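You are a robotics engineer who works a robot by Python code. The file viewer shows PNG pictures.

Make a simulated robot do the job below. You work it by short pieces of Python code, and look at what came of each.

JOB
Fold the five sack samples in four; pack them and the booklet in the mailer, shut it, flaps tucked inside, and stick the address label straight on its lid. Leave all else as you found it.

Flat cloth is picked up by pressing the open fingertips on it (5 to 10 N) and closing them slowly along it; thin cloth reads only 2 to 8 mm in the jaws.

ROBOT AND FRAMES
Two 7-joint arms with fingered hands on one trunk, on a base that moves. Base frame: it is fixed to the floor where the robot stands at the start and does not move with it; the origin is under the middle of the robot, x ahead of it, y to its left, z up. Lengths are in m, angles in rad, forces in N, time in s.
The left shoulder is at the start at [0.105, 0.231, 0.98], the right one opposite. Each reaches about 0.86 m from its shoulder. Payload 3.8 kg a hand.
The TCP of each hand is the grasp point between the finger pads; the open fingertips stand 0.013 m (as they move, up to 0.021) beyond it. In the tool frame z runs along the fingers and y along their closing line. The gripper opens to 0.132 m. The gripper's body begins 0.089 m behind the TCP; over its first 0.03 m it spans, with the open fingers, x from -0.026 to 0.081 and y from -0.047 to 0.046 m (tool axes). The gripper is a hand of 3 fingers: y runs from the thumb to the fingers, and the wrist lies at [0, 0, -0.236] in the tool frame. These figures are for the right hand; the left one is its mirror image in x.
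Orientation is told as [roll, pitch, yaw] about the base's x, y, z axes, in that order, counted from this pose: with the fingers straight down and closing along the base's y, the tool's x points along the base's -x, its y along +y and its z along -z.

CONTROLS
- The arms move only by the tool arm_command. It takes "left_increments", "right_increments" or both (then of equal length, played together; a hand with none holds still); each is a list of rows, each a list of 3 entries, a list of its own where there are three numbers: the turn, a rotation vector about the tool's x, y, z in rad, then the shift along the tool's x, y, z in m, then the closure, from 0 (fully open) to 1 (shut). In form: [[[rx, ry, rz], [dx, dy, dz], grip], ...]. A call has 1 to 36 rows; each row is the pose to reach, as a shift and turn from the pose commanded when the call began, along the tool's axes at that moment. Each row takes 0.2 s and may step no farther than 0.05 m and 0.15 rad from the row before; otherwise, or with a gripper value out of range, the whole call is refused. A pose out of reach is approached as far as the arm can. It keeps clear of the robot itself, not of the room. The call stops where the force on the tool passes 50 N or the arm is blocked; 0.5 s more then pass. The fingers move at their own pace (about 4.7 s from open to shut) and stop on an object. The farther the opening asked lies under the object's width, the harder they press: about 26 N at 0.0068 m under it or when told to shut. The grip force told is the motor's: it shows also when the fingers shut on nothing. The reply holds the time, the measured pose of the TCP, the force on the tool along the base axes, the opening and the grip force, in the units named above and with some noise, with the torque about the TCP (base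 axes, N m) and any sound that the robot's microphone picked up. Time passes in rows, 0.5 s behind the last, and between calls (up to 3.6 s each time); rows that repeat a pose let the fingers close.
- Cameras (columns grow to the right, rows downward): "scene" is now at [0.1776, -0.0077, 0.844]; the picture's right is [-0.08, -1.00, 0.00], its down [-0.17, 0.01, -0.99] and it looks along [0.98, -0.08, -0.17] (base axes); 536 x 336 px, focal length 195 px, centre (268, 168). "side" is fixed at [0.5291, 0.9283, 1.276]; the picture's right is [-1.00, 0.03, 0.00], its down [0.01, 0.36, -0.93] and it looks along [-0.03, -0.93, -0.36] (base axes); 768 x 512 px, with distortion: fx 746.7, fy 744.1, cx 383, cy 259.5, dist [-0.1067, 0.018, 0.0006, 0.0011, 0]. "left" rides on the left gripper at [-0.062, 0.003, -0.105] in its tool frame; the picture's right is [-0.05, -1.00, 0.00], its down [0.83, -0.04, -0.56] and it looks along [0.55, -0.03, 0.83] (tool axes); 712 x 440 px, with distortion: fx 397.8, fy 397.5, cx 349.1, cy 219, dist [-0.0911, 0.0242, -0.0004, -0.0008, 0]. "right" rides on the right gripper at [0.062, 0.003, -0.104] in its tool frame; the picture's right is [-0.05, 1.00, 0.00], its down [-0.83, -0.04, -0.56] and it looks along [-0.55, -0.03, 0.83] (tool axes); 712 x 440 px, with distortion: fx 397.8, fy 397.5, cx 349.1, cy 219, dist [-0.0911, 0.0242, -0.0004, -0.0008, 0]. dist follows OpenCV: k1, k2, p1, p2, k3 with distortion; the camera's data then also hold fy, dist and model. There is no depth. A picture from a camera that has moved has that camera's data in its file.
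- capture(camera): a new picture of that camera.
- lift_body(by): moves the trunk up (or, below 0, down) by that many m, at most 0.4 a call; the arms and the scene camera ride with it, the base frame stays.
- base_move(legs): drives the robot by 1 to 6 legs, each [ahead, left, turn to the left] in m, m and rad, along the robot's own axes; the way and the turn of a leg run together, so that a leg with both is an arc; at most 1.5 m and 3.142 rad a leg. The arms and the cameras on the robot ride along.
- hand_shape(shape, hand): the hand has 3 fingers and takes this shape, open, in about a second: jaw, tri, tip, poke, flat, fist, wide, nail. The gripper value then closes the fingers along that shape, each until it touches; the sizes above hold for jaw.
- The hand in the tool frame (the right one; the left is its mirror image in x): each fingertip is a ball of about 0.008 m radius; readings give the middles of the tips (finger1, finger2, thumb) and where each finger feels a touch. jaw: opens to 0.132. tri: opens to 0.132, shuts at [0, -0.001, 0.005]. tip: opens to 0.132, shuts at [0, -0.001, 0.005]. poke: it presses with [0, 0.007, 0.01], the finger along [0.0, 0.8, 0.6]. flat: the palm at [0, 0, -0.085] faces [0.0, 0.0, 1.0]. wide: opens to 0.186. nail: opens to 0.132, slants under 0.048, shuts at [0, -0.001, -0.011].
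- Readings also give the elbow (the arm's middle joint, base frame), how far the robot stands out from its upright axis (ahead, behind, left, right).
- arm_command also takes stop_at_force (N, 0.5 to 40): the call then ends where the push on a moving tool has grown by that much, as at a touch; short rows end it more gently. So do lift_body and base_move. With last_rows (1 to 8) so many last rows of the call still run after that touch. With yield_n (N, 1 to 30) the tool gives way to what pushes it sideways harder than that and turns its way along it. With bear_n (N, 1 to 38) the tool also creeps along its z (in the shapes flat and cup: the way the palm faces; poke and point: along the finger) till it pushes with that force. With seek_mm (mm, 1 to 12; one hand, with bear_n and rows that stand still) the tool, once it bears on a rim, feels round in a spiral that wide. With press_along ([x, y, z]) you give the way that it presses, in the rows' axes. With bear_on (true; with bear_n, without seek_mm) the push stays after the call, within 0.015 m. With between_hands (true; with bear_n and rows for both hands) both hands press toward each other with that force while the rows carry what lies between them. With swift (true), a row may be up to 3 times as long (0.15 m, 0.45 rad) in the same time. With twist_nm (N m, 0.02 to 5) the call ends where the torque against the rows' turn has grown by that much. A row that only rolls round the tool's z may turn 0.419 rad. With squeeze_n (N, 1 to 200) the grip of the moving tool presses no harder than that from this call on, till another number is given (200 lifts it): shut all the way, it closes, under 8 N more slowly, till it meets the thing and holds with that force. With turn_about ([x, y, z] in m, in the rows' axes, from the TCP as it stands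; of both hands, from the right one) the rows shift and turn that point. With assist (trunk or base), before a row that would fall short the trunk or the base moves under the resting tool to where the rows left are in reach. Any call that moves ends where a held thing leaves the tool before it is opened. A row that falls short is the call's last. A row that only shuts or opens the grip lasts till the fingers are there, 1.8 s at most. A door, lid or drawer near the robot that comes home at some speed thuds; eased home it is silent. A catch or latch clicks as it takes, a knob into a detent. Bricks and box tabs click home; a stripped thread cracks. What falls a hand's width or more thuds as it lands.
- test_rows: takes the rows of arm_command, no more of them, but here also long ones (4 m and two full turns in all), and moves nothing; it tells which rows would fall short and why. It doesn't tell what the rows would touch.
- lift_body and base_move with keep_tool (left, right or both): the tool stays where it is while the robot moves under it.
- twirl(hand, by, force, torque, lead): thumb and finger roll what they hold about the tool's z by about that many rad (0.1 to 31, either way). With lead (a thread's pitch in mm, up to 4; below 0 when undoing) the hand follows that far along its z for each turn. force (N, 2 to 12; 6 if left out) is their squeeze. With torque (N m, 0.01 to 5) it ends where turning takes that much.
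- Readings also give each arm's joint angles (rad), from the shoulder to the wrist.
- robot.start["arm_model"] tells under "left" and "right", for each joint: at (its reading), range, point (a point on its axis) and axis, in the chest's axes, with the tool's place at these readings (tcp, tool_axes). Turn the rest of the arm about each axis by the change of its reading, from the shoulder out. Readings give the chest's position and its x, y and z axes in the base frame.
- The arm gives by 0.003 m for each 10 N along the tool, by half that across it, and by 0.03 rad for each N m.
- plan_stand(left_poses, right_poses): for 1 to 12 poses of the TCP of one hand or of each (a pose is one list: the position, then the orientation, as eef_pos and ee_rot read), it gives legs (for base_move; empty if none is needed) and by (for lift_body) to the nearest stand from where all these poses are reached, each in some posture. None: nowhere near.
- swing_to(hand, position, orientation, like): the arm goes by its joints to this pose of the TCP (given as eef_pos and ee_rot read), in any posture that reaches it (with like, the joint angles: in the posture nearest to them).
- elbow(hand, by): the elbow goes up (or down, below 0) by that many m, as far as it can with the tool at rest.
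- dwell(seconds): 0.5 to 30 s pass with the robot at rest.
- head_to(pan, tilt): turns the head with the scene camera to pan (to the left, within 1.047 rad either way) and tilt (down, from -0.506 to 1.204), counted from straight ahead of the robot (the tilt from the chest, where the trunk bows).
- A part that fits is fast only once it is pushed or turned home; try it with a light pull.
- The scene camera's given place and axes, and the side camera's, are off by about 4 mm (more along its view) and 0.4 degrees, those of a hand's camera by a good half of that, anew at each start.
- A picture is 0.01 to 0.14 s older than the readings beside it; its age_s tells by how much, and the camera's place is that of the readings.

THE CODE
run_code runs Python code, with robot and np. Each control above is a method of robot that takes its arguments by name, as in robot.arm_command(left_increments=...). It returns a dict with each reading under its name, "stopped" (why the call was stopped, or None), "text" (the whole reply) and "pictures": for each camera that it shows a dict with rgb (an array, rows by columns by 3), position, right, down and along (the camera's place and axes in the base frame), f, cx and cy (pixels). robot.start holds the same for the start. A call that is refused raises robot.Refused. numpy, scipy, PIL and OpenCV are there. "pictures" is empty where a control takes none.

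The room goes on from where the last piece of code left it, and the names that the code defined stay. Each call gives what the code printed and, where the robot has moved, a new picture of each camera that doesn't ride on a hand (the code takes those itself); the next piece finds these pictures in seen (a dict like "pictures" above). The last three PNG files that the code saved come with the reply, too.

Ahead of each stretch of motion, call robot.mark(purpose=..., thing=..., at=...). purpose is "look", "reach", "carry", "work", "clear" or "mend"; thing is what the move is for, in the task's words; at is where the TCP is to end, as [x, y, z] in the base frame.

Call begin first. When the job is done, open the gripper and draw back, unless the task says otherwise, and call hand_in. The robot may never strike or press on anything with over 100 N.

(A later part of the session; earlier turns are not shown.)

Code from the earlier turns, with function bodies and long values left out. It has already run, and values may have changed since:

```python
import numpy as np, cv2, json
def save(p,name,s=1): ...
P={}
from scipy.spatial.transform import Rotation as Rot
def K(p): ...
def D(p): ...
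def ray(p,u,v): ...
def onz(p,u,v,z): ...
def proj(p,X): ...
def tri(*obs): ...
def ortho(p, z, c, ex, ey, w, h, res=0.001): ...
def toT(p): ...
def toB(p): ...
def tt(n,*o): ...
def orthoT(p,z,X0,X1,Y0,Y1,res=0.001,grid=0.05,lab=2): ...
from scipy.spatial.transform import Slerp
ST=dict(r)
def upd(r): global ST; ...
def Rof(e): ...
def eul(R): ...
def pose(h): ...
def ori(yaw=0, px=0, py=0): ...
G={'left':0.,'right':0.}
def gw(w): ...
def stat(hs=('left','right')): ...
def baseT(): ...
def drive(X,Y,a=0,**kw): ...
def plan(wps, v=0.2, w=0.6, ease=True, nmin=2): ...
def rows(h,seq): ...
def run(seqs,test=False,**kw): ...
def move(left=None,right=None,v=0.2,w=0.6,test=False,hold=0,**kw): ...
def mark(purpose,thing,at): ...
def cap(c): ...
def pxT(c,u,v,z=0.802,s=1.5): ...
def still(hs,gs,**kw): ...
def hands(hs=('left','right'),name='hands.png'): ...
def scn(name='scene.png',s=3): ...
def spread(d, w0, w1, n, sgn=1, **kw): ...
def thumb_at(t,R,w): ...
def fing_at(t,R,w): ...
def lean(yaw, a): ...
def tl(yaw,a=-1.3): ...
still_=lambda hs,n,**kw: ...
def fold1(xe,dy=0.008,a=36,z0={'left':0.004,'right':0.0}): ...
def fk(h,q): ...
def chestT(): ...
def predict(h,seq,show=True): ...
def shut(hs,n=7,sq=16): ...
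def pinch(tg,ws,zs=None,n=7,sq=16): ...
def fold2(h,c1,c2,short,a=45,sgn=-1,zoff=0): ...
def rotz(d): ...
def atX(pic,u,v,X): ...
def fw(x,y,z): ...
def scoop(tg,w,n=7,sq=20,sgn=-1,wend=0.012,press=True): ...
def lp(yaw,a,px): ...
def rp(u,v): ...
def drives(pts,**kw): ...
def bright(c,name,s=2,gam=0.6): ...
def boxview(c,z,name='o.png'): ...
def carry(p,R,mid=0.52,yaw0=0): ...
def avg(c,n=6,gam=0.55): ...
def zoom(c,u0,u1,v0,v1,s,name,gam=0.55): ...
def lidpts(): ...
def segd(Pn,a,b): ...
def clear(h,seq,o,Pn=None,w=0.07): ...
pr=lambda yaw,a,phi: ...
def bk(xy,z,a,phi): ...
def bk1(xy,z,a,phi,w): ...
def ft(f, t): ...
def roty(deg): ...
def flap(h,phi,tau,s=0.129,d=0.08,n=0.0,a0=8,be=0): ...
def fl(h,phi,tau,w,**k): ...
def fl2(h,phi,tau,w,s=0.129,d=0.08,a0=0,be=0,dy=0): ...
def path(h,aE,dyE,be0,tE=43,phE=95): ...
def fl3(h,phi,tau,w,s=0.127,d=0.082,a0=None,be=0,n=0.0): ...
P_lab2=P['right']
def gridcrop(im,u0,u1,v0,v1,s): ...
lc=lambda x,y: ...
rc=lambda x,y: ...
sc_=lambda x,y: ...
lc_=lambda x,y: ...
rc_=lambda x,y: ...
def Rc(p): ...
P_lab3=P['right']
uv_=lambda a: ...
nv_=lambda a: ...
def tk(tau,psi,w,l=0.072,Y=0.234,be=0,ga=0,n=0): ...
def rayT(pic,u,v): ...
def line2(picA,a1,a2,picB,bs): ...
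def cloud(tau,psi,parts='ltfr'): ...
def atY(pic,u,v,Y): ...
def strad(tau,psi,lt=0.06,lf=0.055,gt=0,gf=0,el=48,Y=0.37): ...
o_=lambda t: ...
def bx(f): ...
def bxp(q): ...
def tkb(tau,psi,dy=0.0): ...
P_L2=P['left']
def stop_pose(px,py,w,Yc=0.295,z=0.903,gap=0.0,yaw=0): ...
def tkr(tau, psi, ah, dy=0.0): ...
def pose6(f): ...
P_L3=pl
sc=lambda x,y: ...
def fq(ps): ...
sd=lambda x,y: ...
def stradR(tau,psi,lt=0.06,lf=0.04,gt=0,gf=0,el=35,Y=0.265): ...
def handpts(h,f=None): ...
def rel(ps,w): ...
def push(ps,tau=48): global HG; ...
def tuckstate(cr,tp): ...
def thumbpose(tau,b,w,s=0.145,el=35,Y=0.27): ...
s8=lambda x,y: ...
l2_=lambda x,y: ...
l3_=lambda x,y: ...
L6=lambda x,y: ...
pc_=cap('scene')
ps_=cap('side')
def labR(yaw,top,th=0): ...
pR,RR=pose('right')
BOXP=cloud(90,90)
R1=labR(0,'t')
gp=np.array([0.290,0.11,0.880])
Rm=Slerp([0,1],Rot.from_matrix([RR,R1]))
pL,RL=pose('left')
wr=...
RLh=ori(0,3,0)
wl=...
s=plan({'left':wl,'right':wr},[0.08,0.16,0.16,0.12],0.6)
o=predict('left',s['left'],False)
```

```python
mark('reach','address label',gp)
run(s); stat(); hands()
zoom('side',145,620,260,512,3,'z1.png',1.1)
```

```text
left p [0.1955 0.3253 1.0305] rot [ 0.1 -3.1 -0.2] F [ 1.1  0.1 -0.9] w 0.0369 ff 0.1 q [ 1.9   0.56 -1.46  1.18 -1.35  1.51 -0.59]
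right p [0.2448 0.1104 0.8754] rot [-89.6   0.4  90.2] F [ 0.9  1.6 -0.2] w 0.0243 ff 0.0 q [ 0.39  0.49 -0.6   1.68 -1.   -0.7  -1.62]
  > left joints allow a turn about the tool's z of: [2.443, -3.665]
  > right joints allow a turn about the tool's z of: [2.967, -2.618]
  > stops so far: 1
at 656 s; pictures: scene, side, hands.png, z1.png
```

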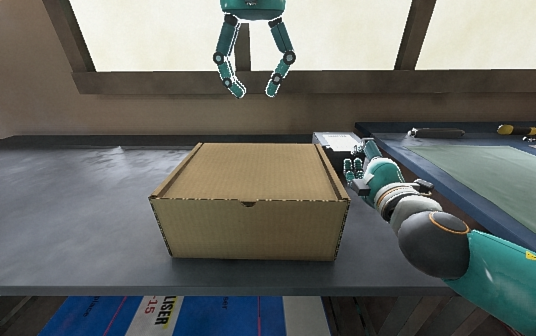

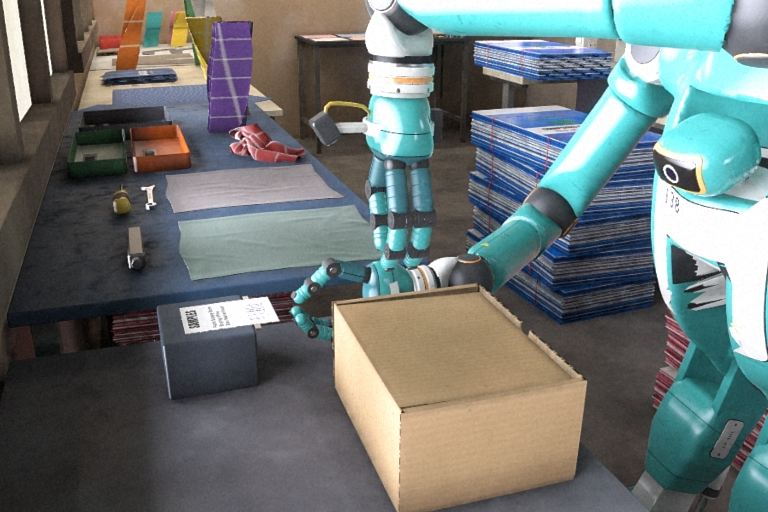

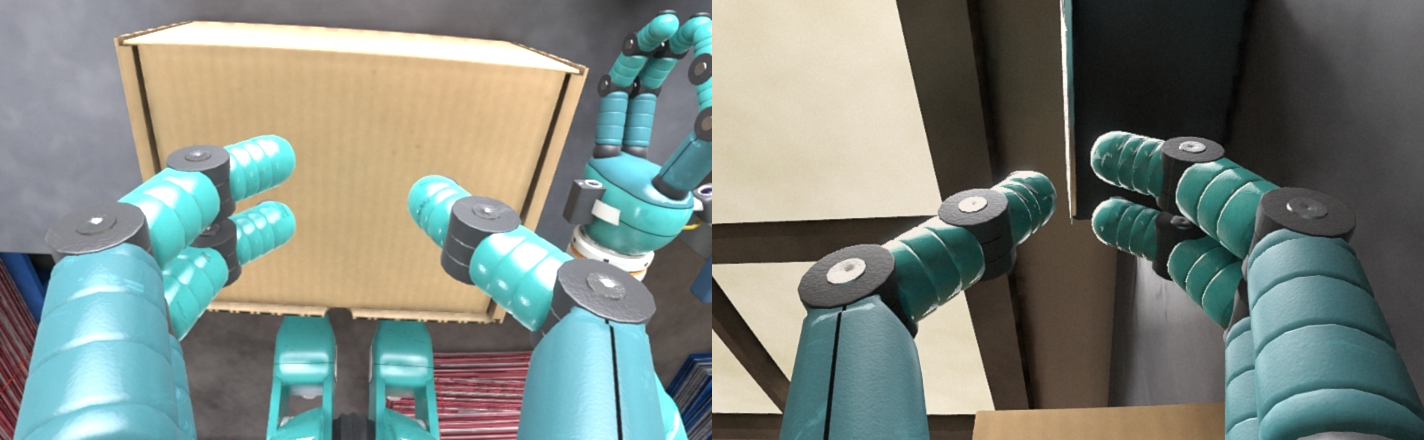

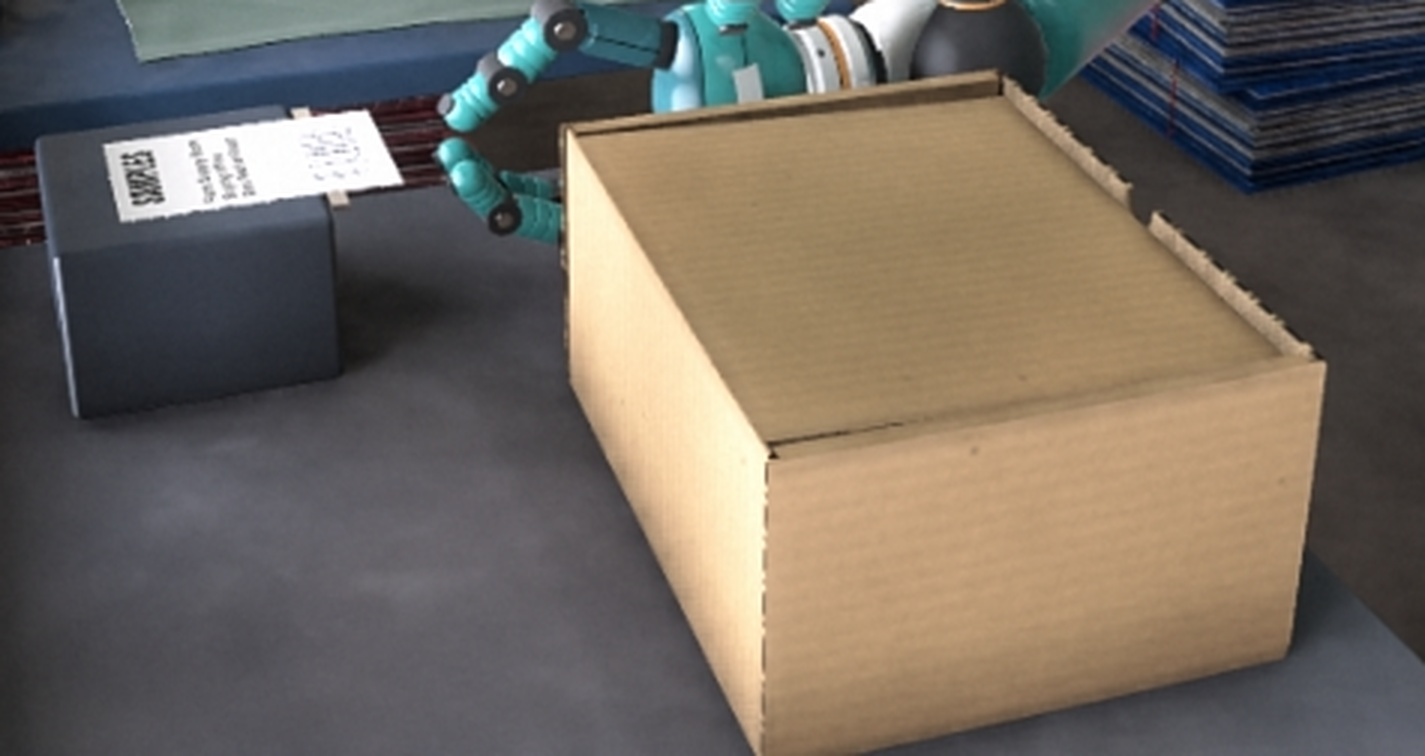

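```python
pr_=P['right']; pR,RR=pose('right'); tips=[(pR+RR@np.array(t)) for t in ST['right_fingertips']]
print([t.round(4) for t in tips],[proj(pr_,toB(t))[0].round(0) for t in tips])
print('near-left corner',atY(pr_,359-8,217-2,0.1485))
ps_=cap('side')
print('thumb (side)',atY(ps_,145+462/3-0.33,260+113/3-0.33,0.11), 'label near edge (side)',pxT(ps_,145+402/3-0.33,260+184/3-0.33,0.8775,1),pxT(ps_,145+366/3-0.33,260+110/3-0.33,0.8775,1))
pl=P['left']; P_L4=pl
for n_,uv,z in (('BL',(116,38),0.919),('BR',(586,68),0.919),('FR',(503,323),0.919),('F',(200,311),0.919),('lid BL',(135,44),0.92),('lid BR',(567,74),0.92)): print(n_,pxT(pl,*uv,z,1))
zoom('right',300,440,0,280,4,'z1.png',0.7)
```

```text
[array([0.2488, 0.0988, 0.8601]), array([0.2496, 0.1214, 0.8591]), array([0.2473, 0.1105, 0.8919])] [array([400., 155.]), array([401., 216.]), array([297., 196.])]
near-left corner [0.2928 0.1485 0.8762]
thumb (side) [0.2487 0.11   0.8872] label near edge (side) [0.2832 0.1504 0.8775] [0.2837 0.0721 0.8775]
BL [0.2267 0.4484 0.919 ]
BR [0.2238 0.1978 0.919 ]
FR [0.0348 0.1977 0.919 ]
F [0.0367 0.4301 0.919 ]
lid BL [0.224  0.4382 0.92  ]
lid BR [0.22   0.2081 0.92  ]
at 656 s; pictures: z1.png
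```

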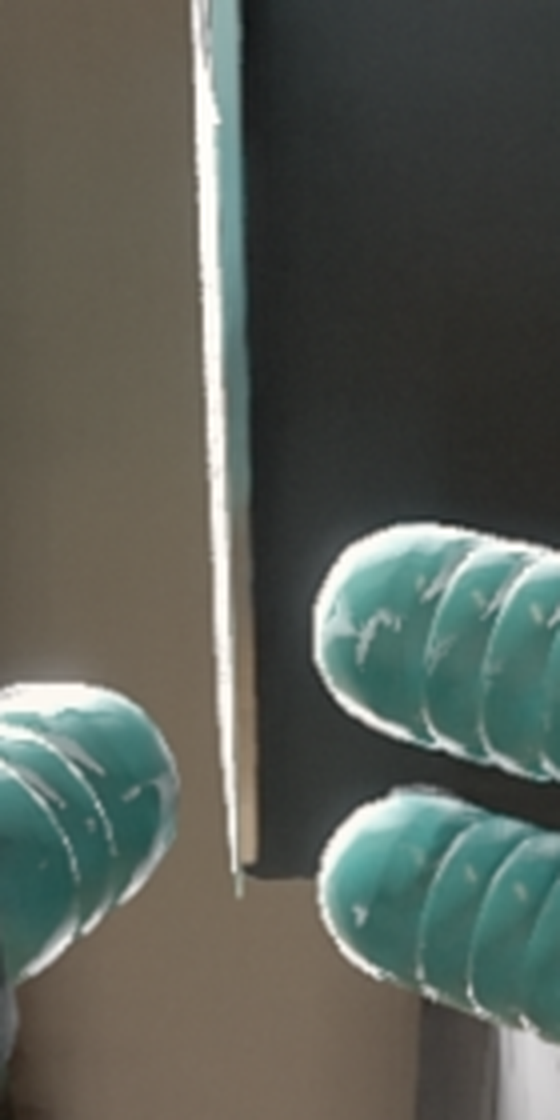

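```python
gp=np.array([0.2905,0.1105,0.877])
mark('reach','address label',gp)
s=plan({'right':[(gp,R1,gw(0.018))]},0.06,0.5)['right']
s+=[(gp,R1,gw(w)) for w in (0.013,0.009,0.005,0.001)]+[(gp,R1,1.0)]*3
run({'right':s},squeeze_n=10); stat(['right']); hands(['right'])
zoom('side',145,345,255,410,6,'z1.png',1.1)
```

```text
right p [0.2906 0.11   0.8766] rot [-89.4  -0.2  89.8] F [ 3.   1.5 -0.1] w 0.0 ff 9.8 q [ 0.5   0.46 -0.58  1.52 -1.   -0.65 -1.57]
  > right_touch: [[0.0115, 0.0008, 0.0057], [-0.0094, 0.0024, 0.008], [0.0006, 0.0006, 0.0034]]
  > right joints allow a turn about the tool's z of: [3.665, -2.618]
  > stops so far: 1
at 661 s; pictures: scene, side, hands.png, z1.png
```

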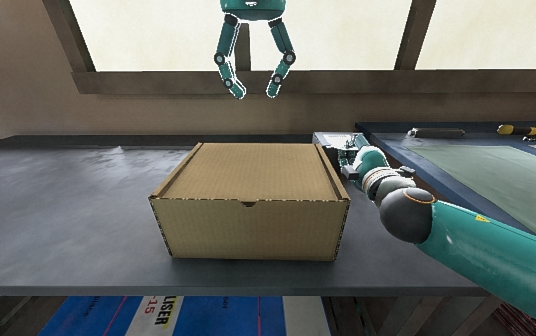

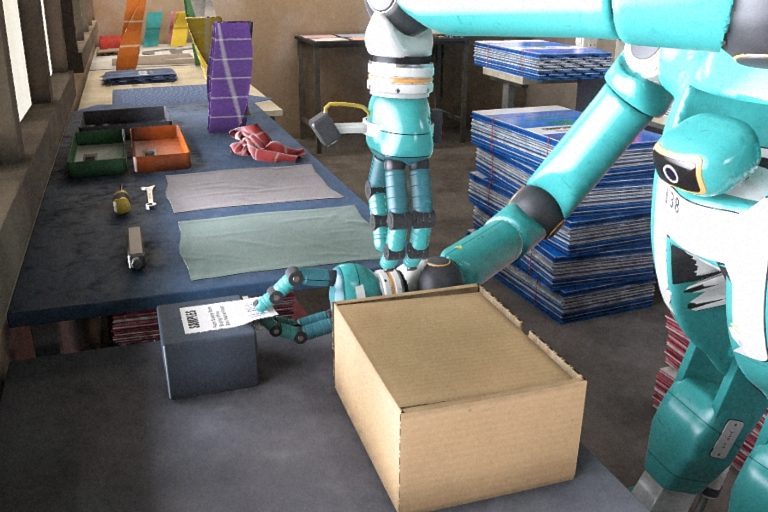

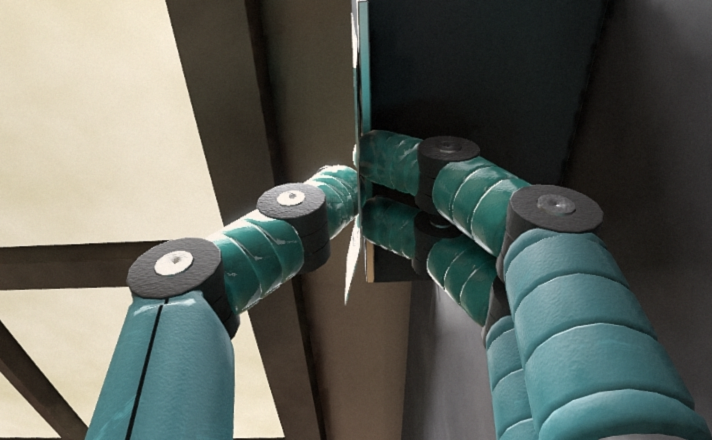

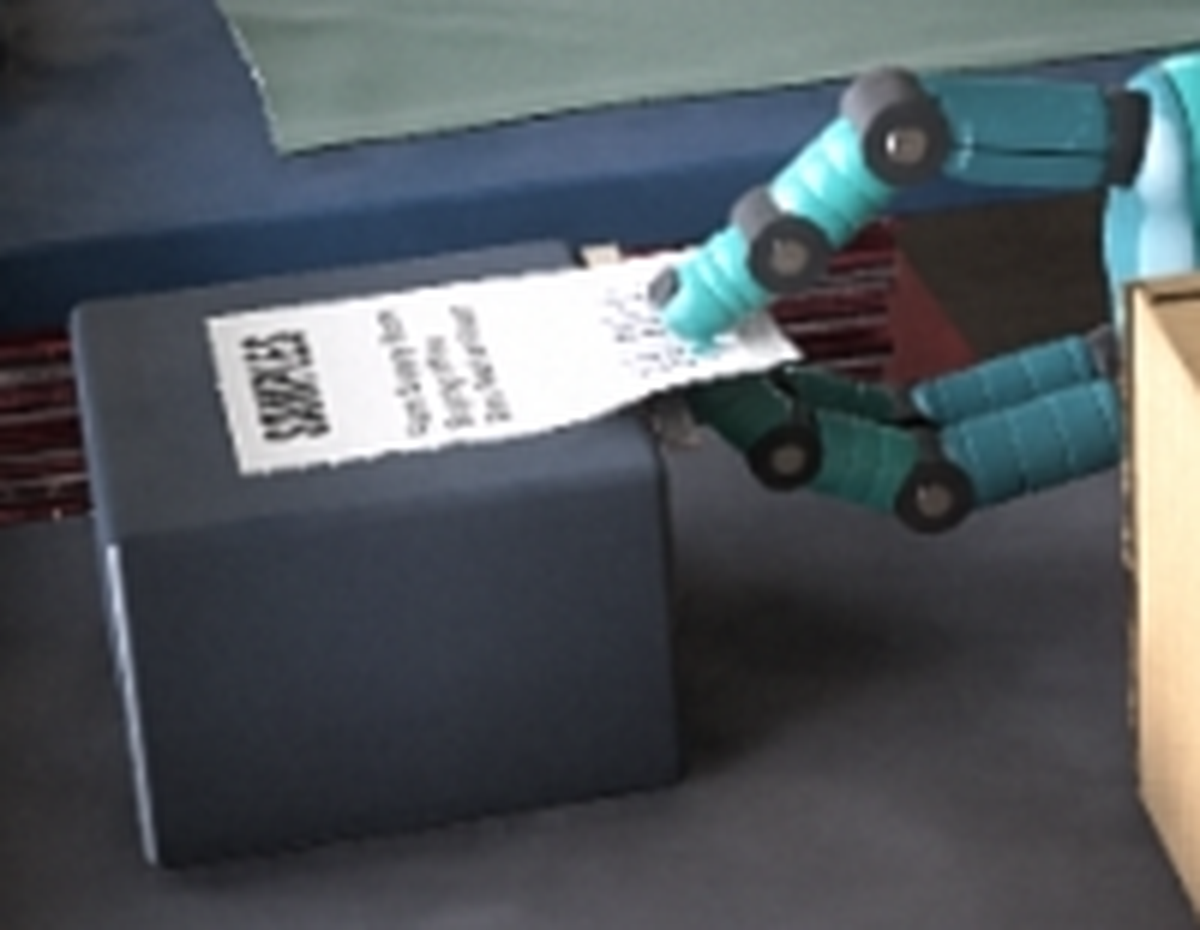

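```python
def lab(X,z,th,Y=0.1105,yaw=0):
    R=rotz(yaw)@labR(0,'t',th); return (np.array([X,Y,z])-R[:,2]*0.0045,R,1.0)
pts=[(0.2955,0.882,1),(0.297,0.889,4),(0.300,0.897,8),(0.304,0.906,12),(0.309,0.916,16),(0.314,0.926,19),(0.319,0.936,21),(0.324,0.946,22),(0.329,0.956,22),(0.333,0.966,22),(0.335,0.976,21),(0.335,0.985,20)]
seq=[lab(*q) for q in pts]
o=predict('right',seq,False); print(max(x[3] for x in o),o[-1][0].round(2))
mark('work','address label',seq[-1][0])
run({'right':seq},stop_at_force=7); stat(['right']); hands()
zoom('side',130,350,190,410,5,'z1.png',1.1)
```

```text
7.423714605963032e-05 [ 0.86  0.67 -0.61  1.72  0.02 -1.05 -2.15]
STOPPED: stopped in row 3 (right hand): the force on the tool changed by as much as was asked; the commanded pose now lies on the row's line, as far along as the tool got
right p [0.2897 0.1099 0.8795] rot [-88.5   0.3  90.2] F [ 1.4  1.6 -3.3] w 0.0 ff 9.9 q [ 0.51  0.47 -0.59  1.55 -0.94 -0.65 -1.62]
  > right_touch: [[0.0133, 0.004, 0.0072], [-0.0093, 0.0058, 0.0087], [0.0, 0.0038, 0.0027]]
  > right joints allow a turn about the tool's z of: [3.491, -2.618]
  > stops so far: 1
  > stopped in row 3 (right hand): the force on the tool changed by as much as was asked; the commanded pose now lies on the row's line, as far along as the tool got
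at 662 s; pictures: scene, side, hands.png, z1.png
```

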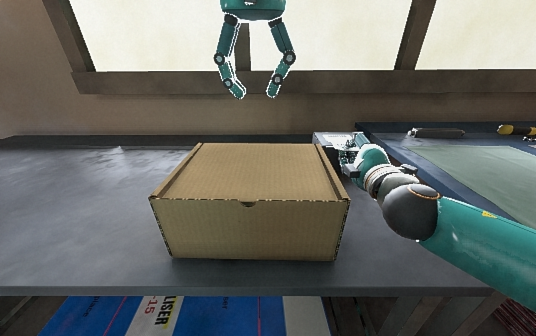

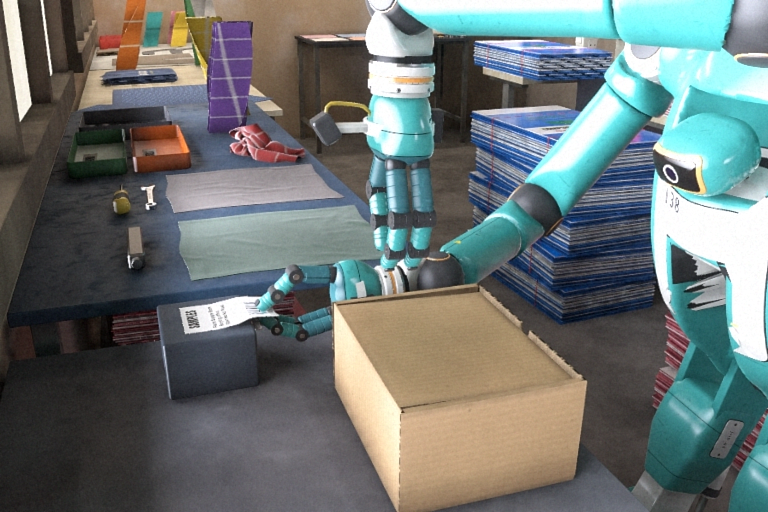

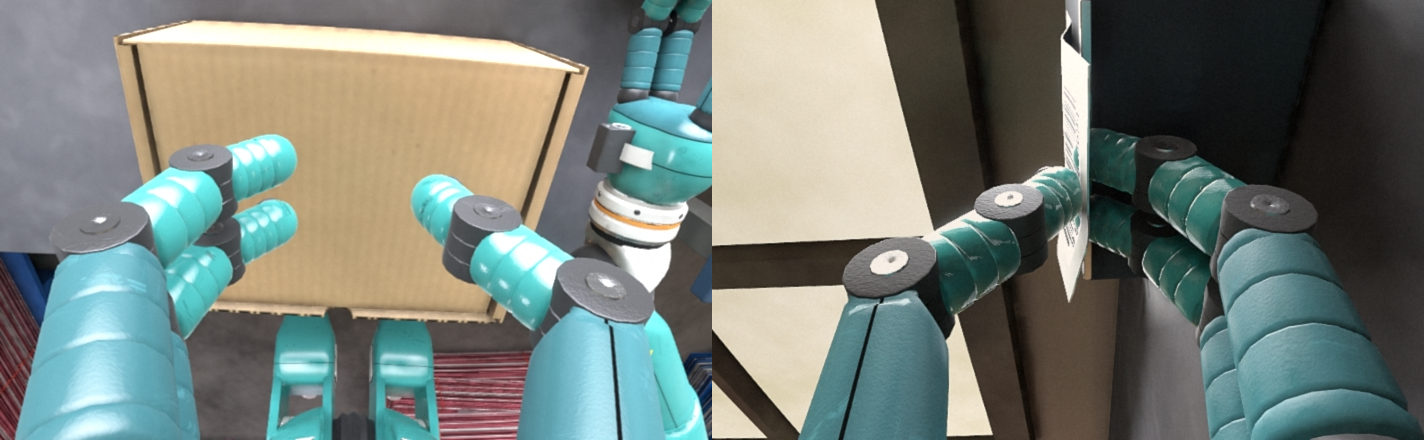

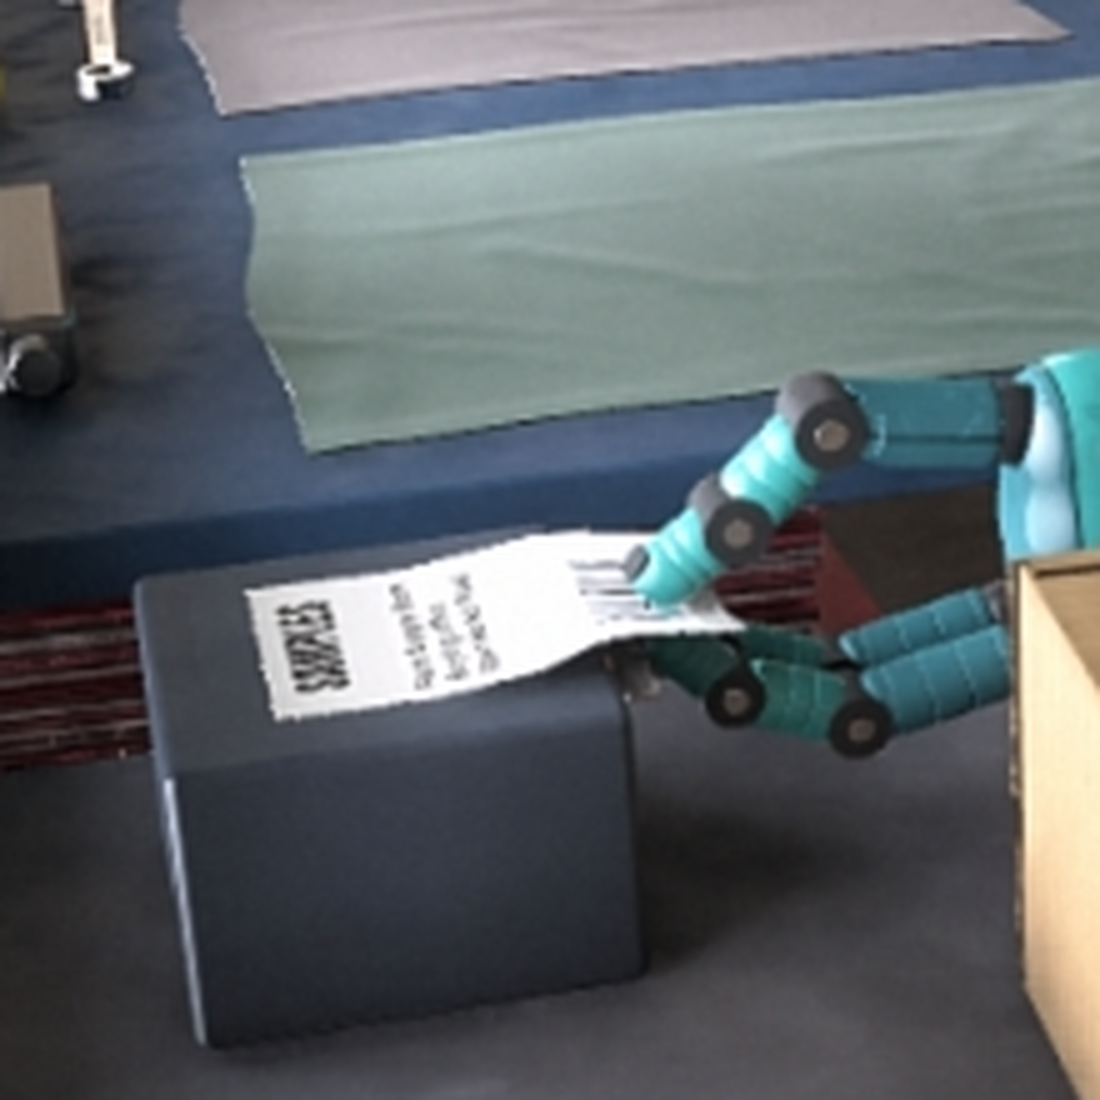

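```python
pts=[(0.2925,0.878,5),(0.2915,0.878,11),(0.2915,0.881,16),(0.292,0.886,19),(0.294,0.892,21),(0.298,0.899,22)]
seq=[lab(*q) for q in pts]
mark('mend','address label',seq[-1][0])
run({'right':seq+seq[-1:]},stop_at_force=8); stat(['right']); hands(['right'])
zoom('side',130,350,190,410,5,'z1.png',1.1)
```

```text
right p [0.2947 0.1109 0.8999] rot [-68.1   0.1  90. ] F [0.5 2.  0.2] w 0.0 ff 10.3 q [ 0.7   0.64 -0.66  1.72 -0.14 -0.98 -2.06]
  > right_touch: [[0.0103, 0.0017, 0.0037], [-0.01, 0.0029, 0.0048], [-0.0006, 0.0018, 0.0035]]
  > right joints allow a turn about the tool's z of: [2.443, -2.618]
  > stops so far: 1
at 664 s; pictures: scene, side, hands.png, z1.png
```

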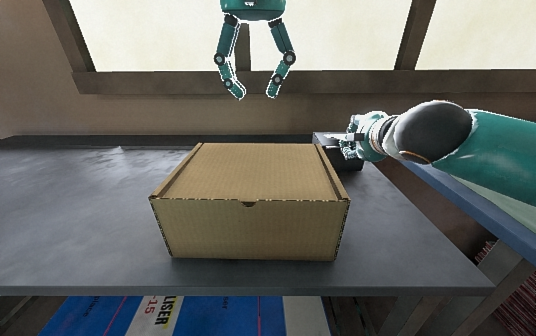

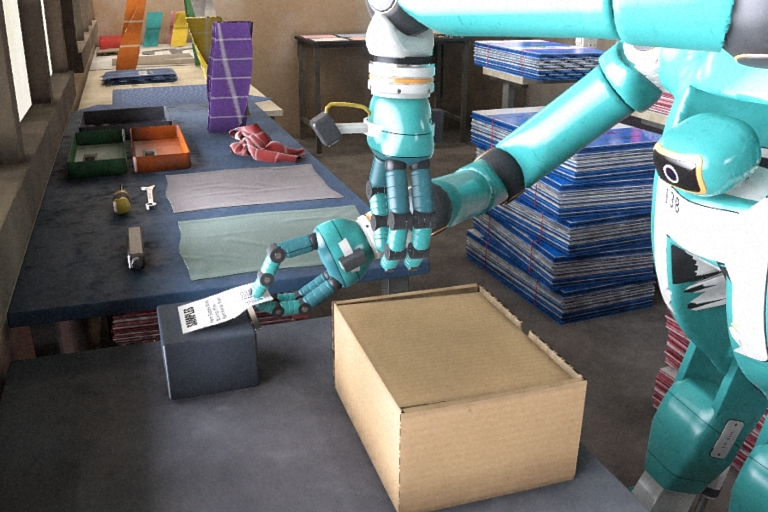

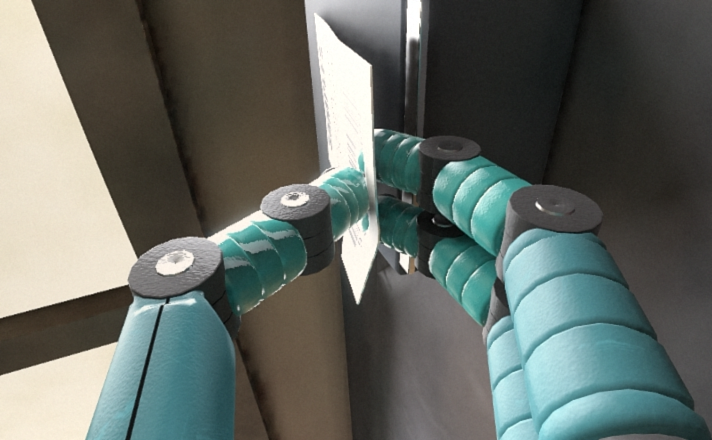

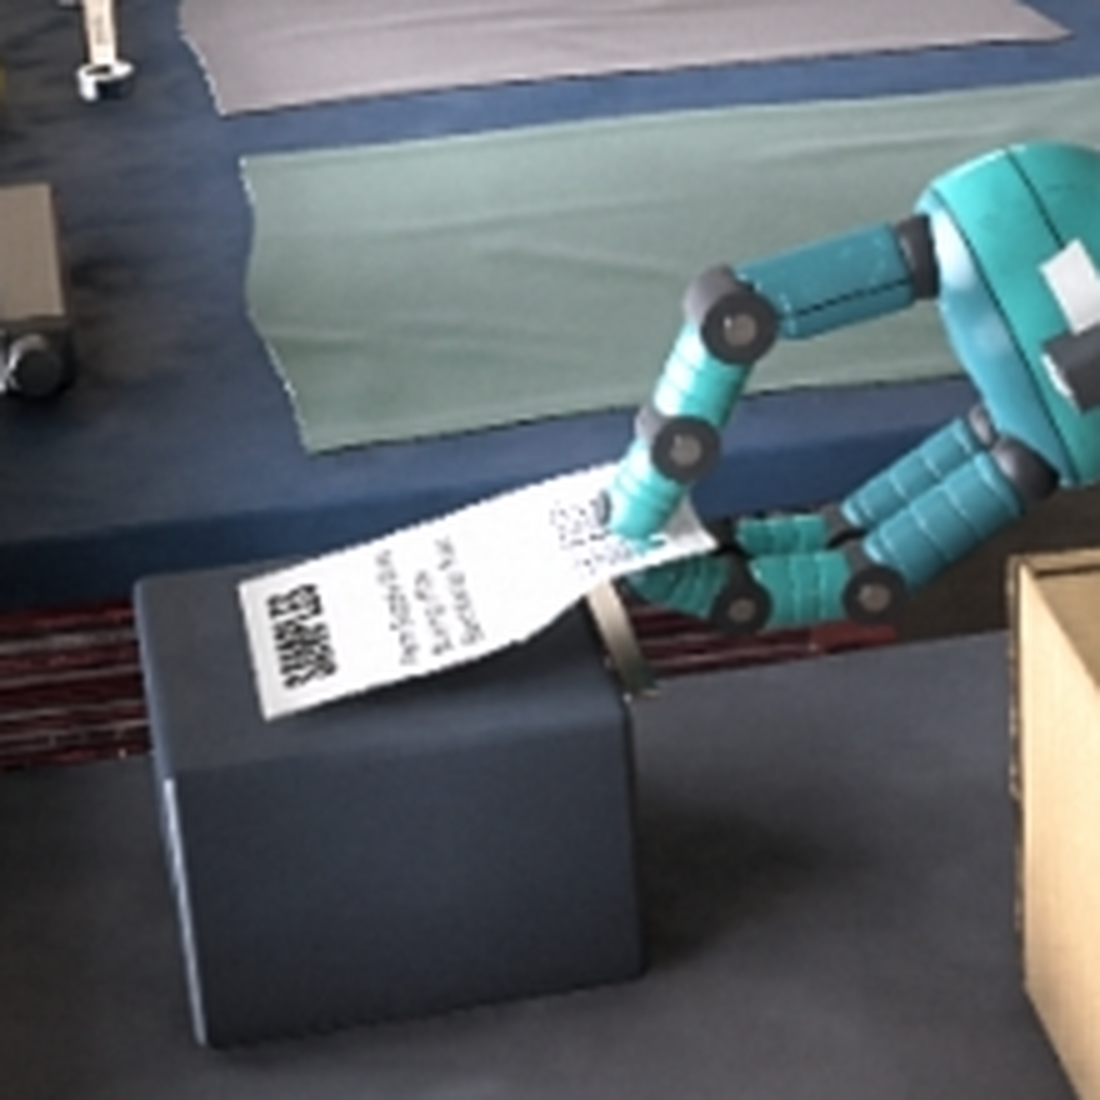

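```python
wp=[lab(0.302,0.935,20),lab(0.27,0.985,16),lab(0.16,1.005,14,Y=0.15),lab(0.10,1.003,16,Y=0.26),lab(0.092,0.992,18,Y=0.322)]
s=plan({'right':wp},[0.07,0.12,0.15,0.15,0.1],0.5); o=predict('right',s['right'],False)
print(max(x[3] for x in o),o[-1][:3],clear('right',s['right'],o,handpts('left')).min(0).round(3),clear('right',s['right'],o,BOXP).min(0).round(3))
r=run(s,test=True)
```

```text
2.7507196795034342e-05 (array([ 0.741 ,  0.1405, -1.0269,  2.1614, -0.6317, -1.7945, -2.1501]), array([-0.1417,  0.0652,  0.9132]), array([-0.1371,  0.322 ,  1.0663])) [0.167 0.138 0.137 0.165 0.084 0.   ] [0.074 0.054 0.057 0.098 0.041 0.   ]
right hand would fall short: row 14, 15, 16, 17, 18 (row 14: the arm would meet the robot's body; short by 0.017 m and 0.0 rad; the last pose is in reach with the trunk moved by -0.05 m; with assist the robot looks for a place from which the rows are in reach)
right fingertips at the last pose, as now bent (base frame): [[0.401, 0.201, 0.985], [0.394, 0.224, 0.985], [0.398, 0.213, 0.997]]
at 664 s; pictures: scene, side
```

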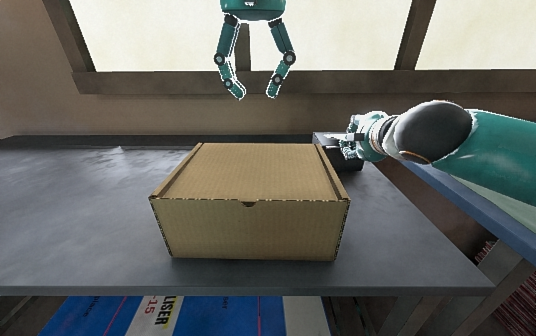

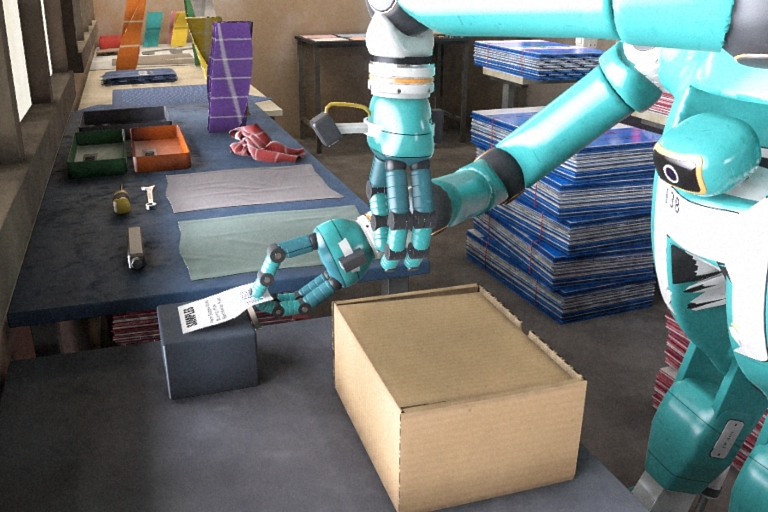

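```python
mark('carry','address label',lab(0.094,0.957,21,Y=0.322)[0])
move(right=[lab(0.302,0.935,20),lab(0.285,0.985,16)],v=[0.07,0.1],w=0.5); stat(['right'])
ps_=cap('side'); save(ps_,'z1.png',2)
b=baseT(); drive(b[0]-0.072,b[1]+0.01,0,keep_tool='left'); stat()
wp=[lab(0.15,1.003,15,Y=0.16),lab(0.10,1.0,17,Y=0.26),lab(0.092,0.985,19,Y=0.322)]
s=plan({'right':wp+[lab(0.094,0.955,22,Y=0.322),lab(0.055,0.95,22,Y=0.322)]},0.13,0.5); r=run(s,test=True)
```

```text
right p [0.2804 0.1099 0.9868] rot [-74.    0.2  90. ] F [ 1.   1.5 -0.4] w 0.0 ff 9.6 q [ 0.72  0.7  -0.6   1.92 -0.12 -1.1  -2.1 ]
  > right_touch: [[0.0113, 0.0014, 0.0048], [-0.0101, 0.0037, 0.0037], [-0.0006, 0.0025, 0.0041]]
  > right joints allow a turn about the tool's z of: [2.443, -2.443]
  > stops so far: 1
base [-0.4258  0.3093  0.002 ] None
left p [0.1942 0.326  1.0299] rot [-0.1 -2.9 -0.4] F [ 0.9  0.1 -1.1] w 0.0354 ff 0.1 q [ 1.91  0.25 -1.46  0.45 -1.35  1.58 -0.99]
right p [0.2074 0.1183 0.9859] rot [-74.    0.1  89.8] F [ 0.9  1.4 -0.6] w 0.0 ff 9.6 q [ 0.72  0.7  -0.6   1.92 -0.12 -1.1  -2.1 ]
  > right_touch: [[0.0108, 0.0018, 0.0043], [-0.0093, 0.0025, 0.0048], [0.0015, 0.0016, 0.0032]]
  > stops so far: 1
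every row is in reach
right fingertips at the last pose, as now bent (base frame): [[0.364, 0.191, 0.943], [0.358, 0.214, 0.941], [0.362, 0.203, 0.955]]
at 668 s; pictures: scene, side, z1.png
```

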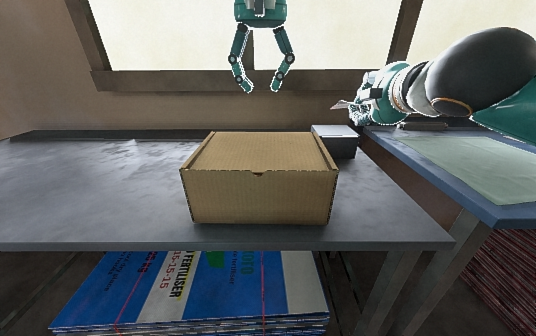

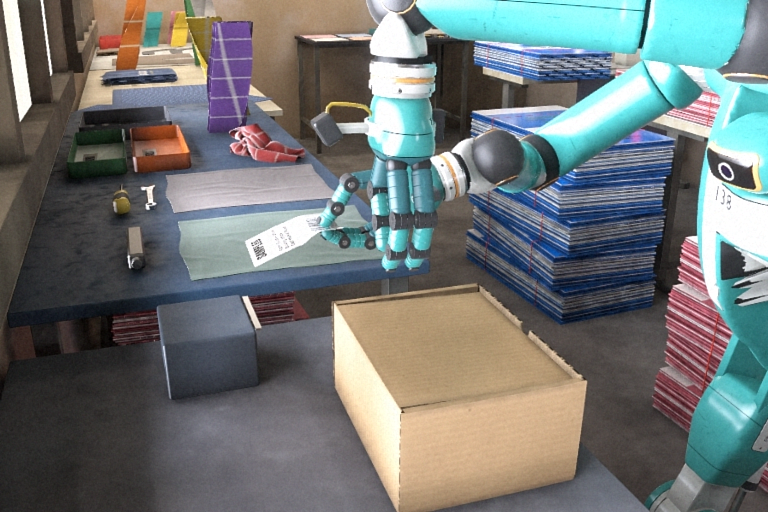

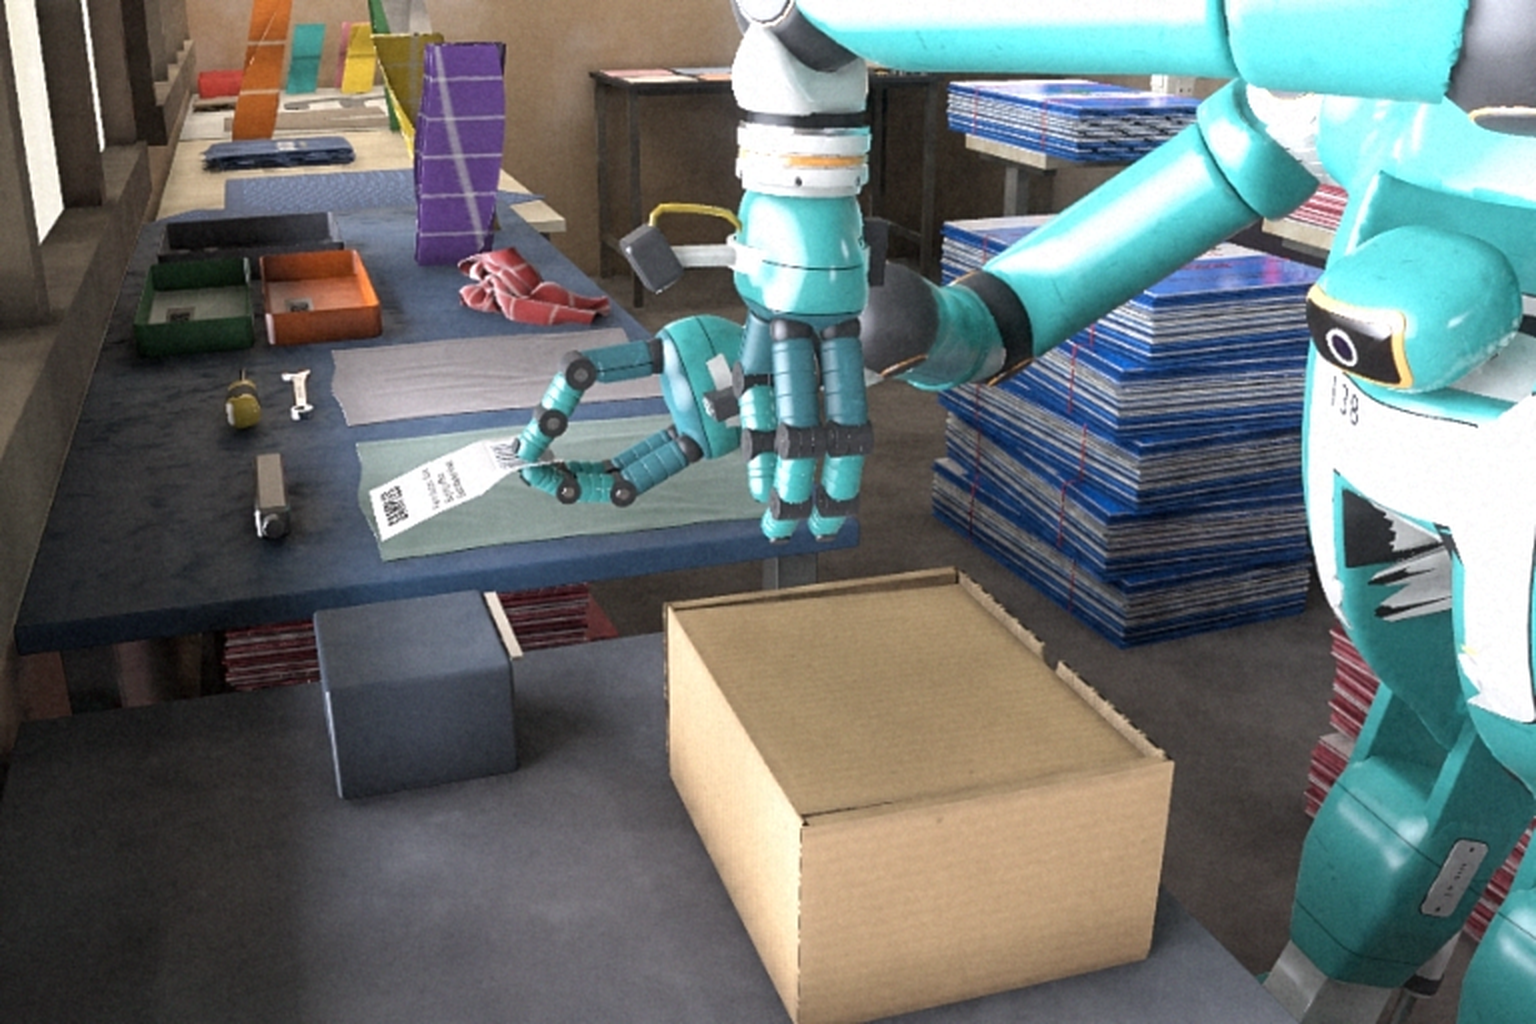

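```python
wp=[lab(0.15,1.0,16,Y=0.16),lab(0.10,0.997,16,Y=0.26),lab(0.092,0.98,17,Y=0.322)]
move(right=wp,v=0.12,w=0.5,hold=2); stat(); 
save(cap('left'),'z1.png',2); zoom('side',320,600,200,440,5,'z2.png',1.2)
```

```text
left p [0.1933 0.326  1.0305] rot [-0.1 -3.  -0.4] F [ 0.7  0.1 -0.8] w 0.0354 ff 0.1 q [ 1.91  0.25 -1.46  0.46 -1.35  1.58 -0.99]
right p [0.0868 0.3223 0.982 ] rot [-73.1   0.   90. ] F [1.1 1.2 0. ] w 0.0 ff 9.9 q [ 0.81  0.22 -0.94  2.   -0.51 -1.61 -2.07]
  > right_touch: [[0.0113, 0.0018, 0.0041], [-0.0101, 0.0038, 0.0041], [-0.0001, 0.0027, 0.0043]]
  > right joints allow a turn about the tool's z of: [1.571, -2.967]
  > stops so far: 1
at 671 s; pictures: scene, side, z1.png, z2.png
```

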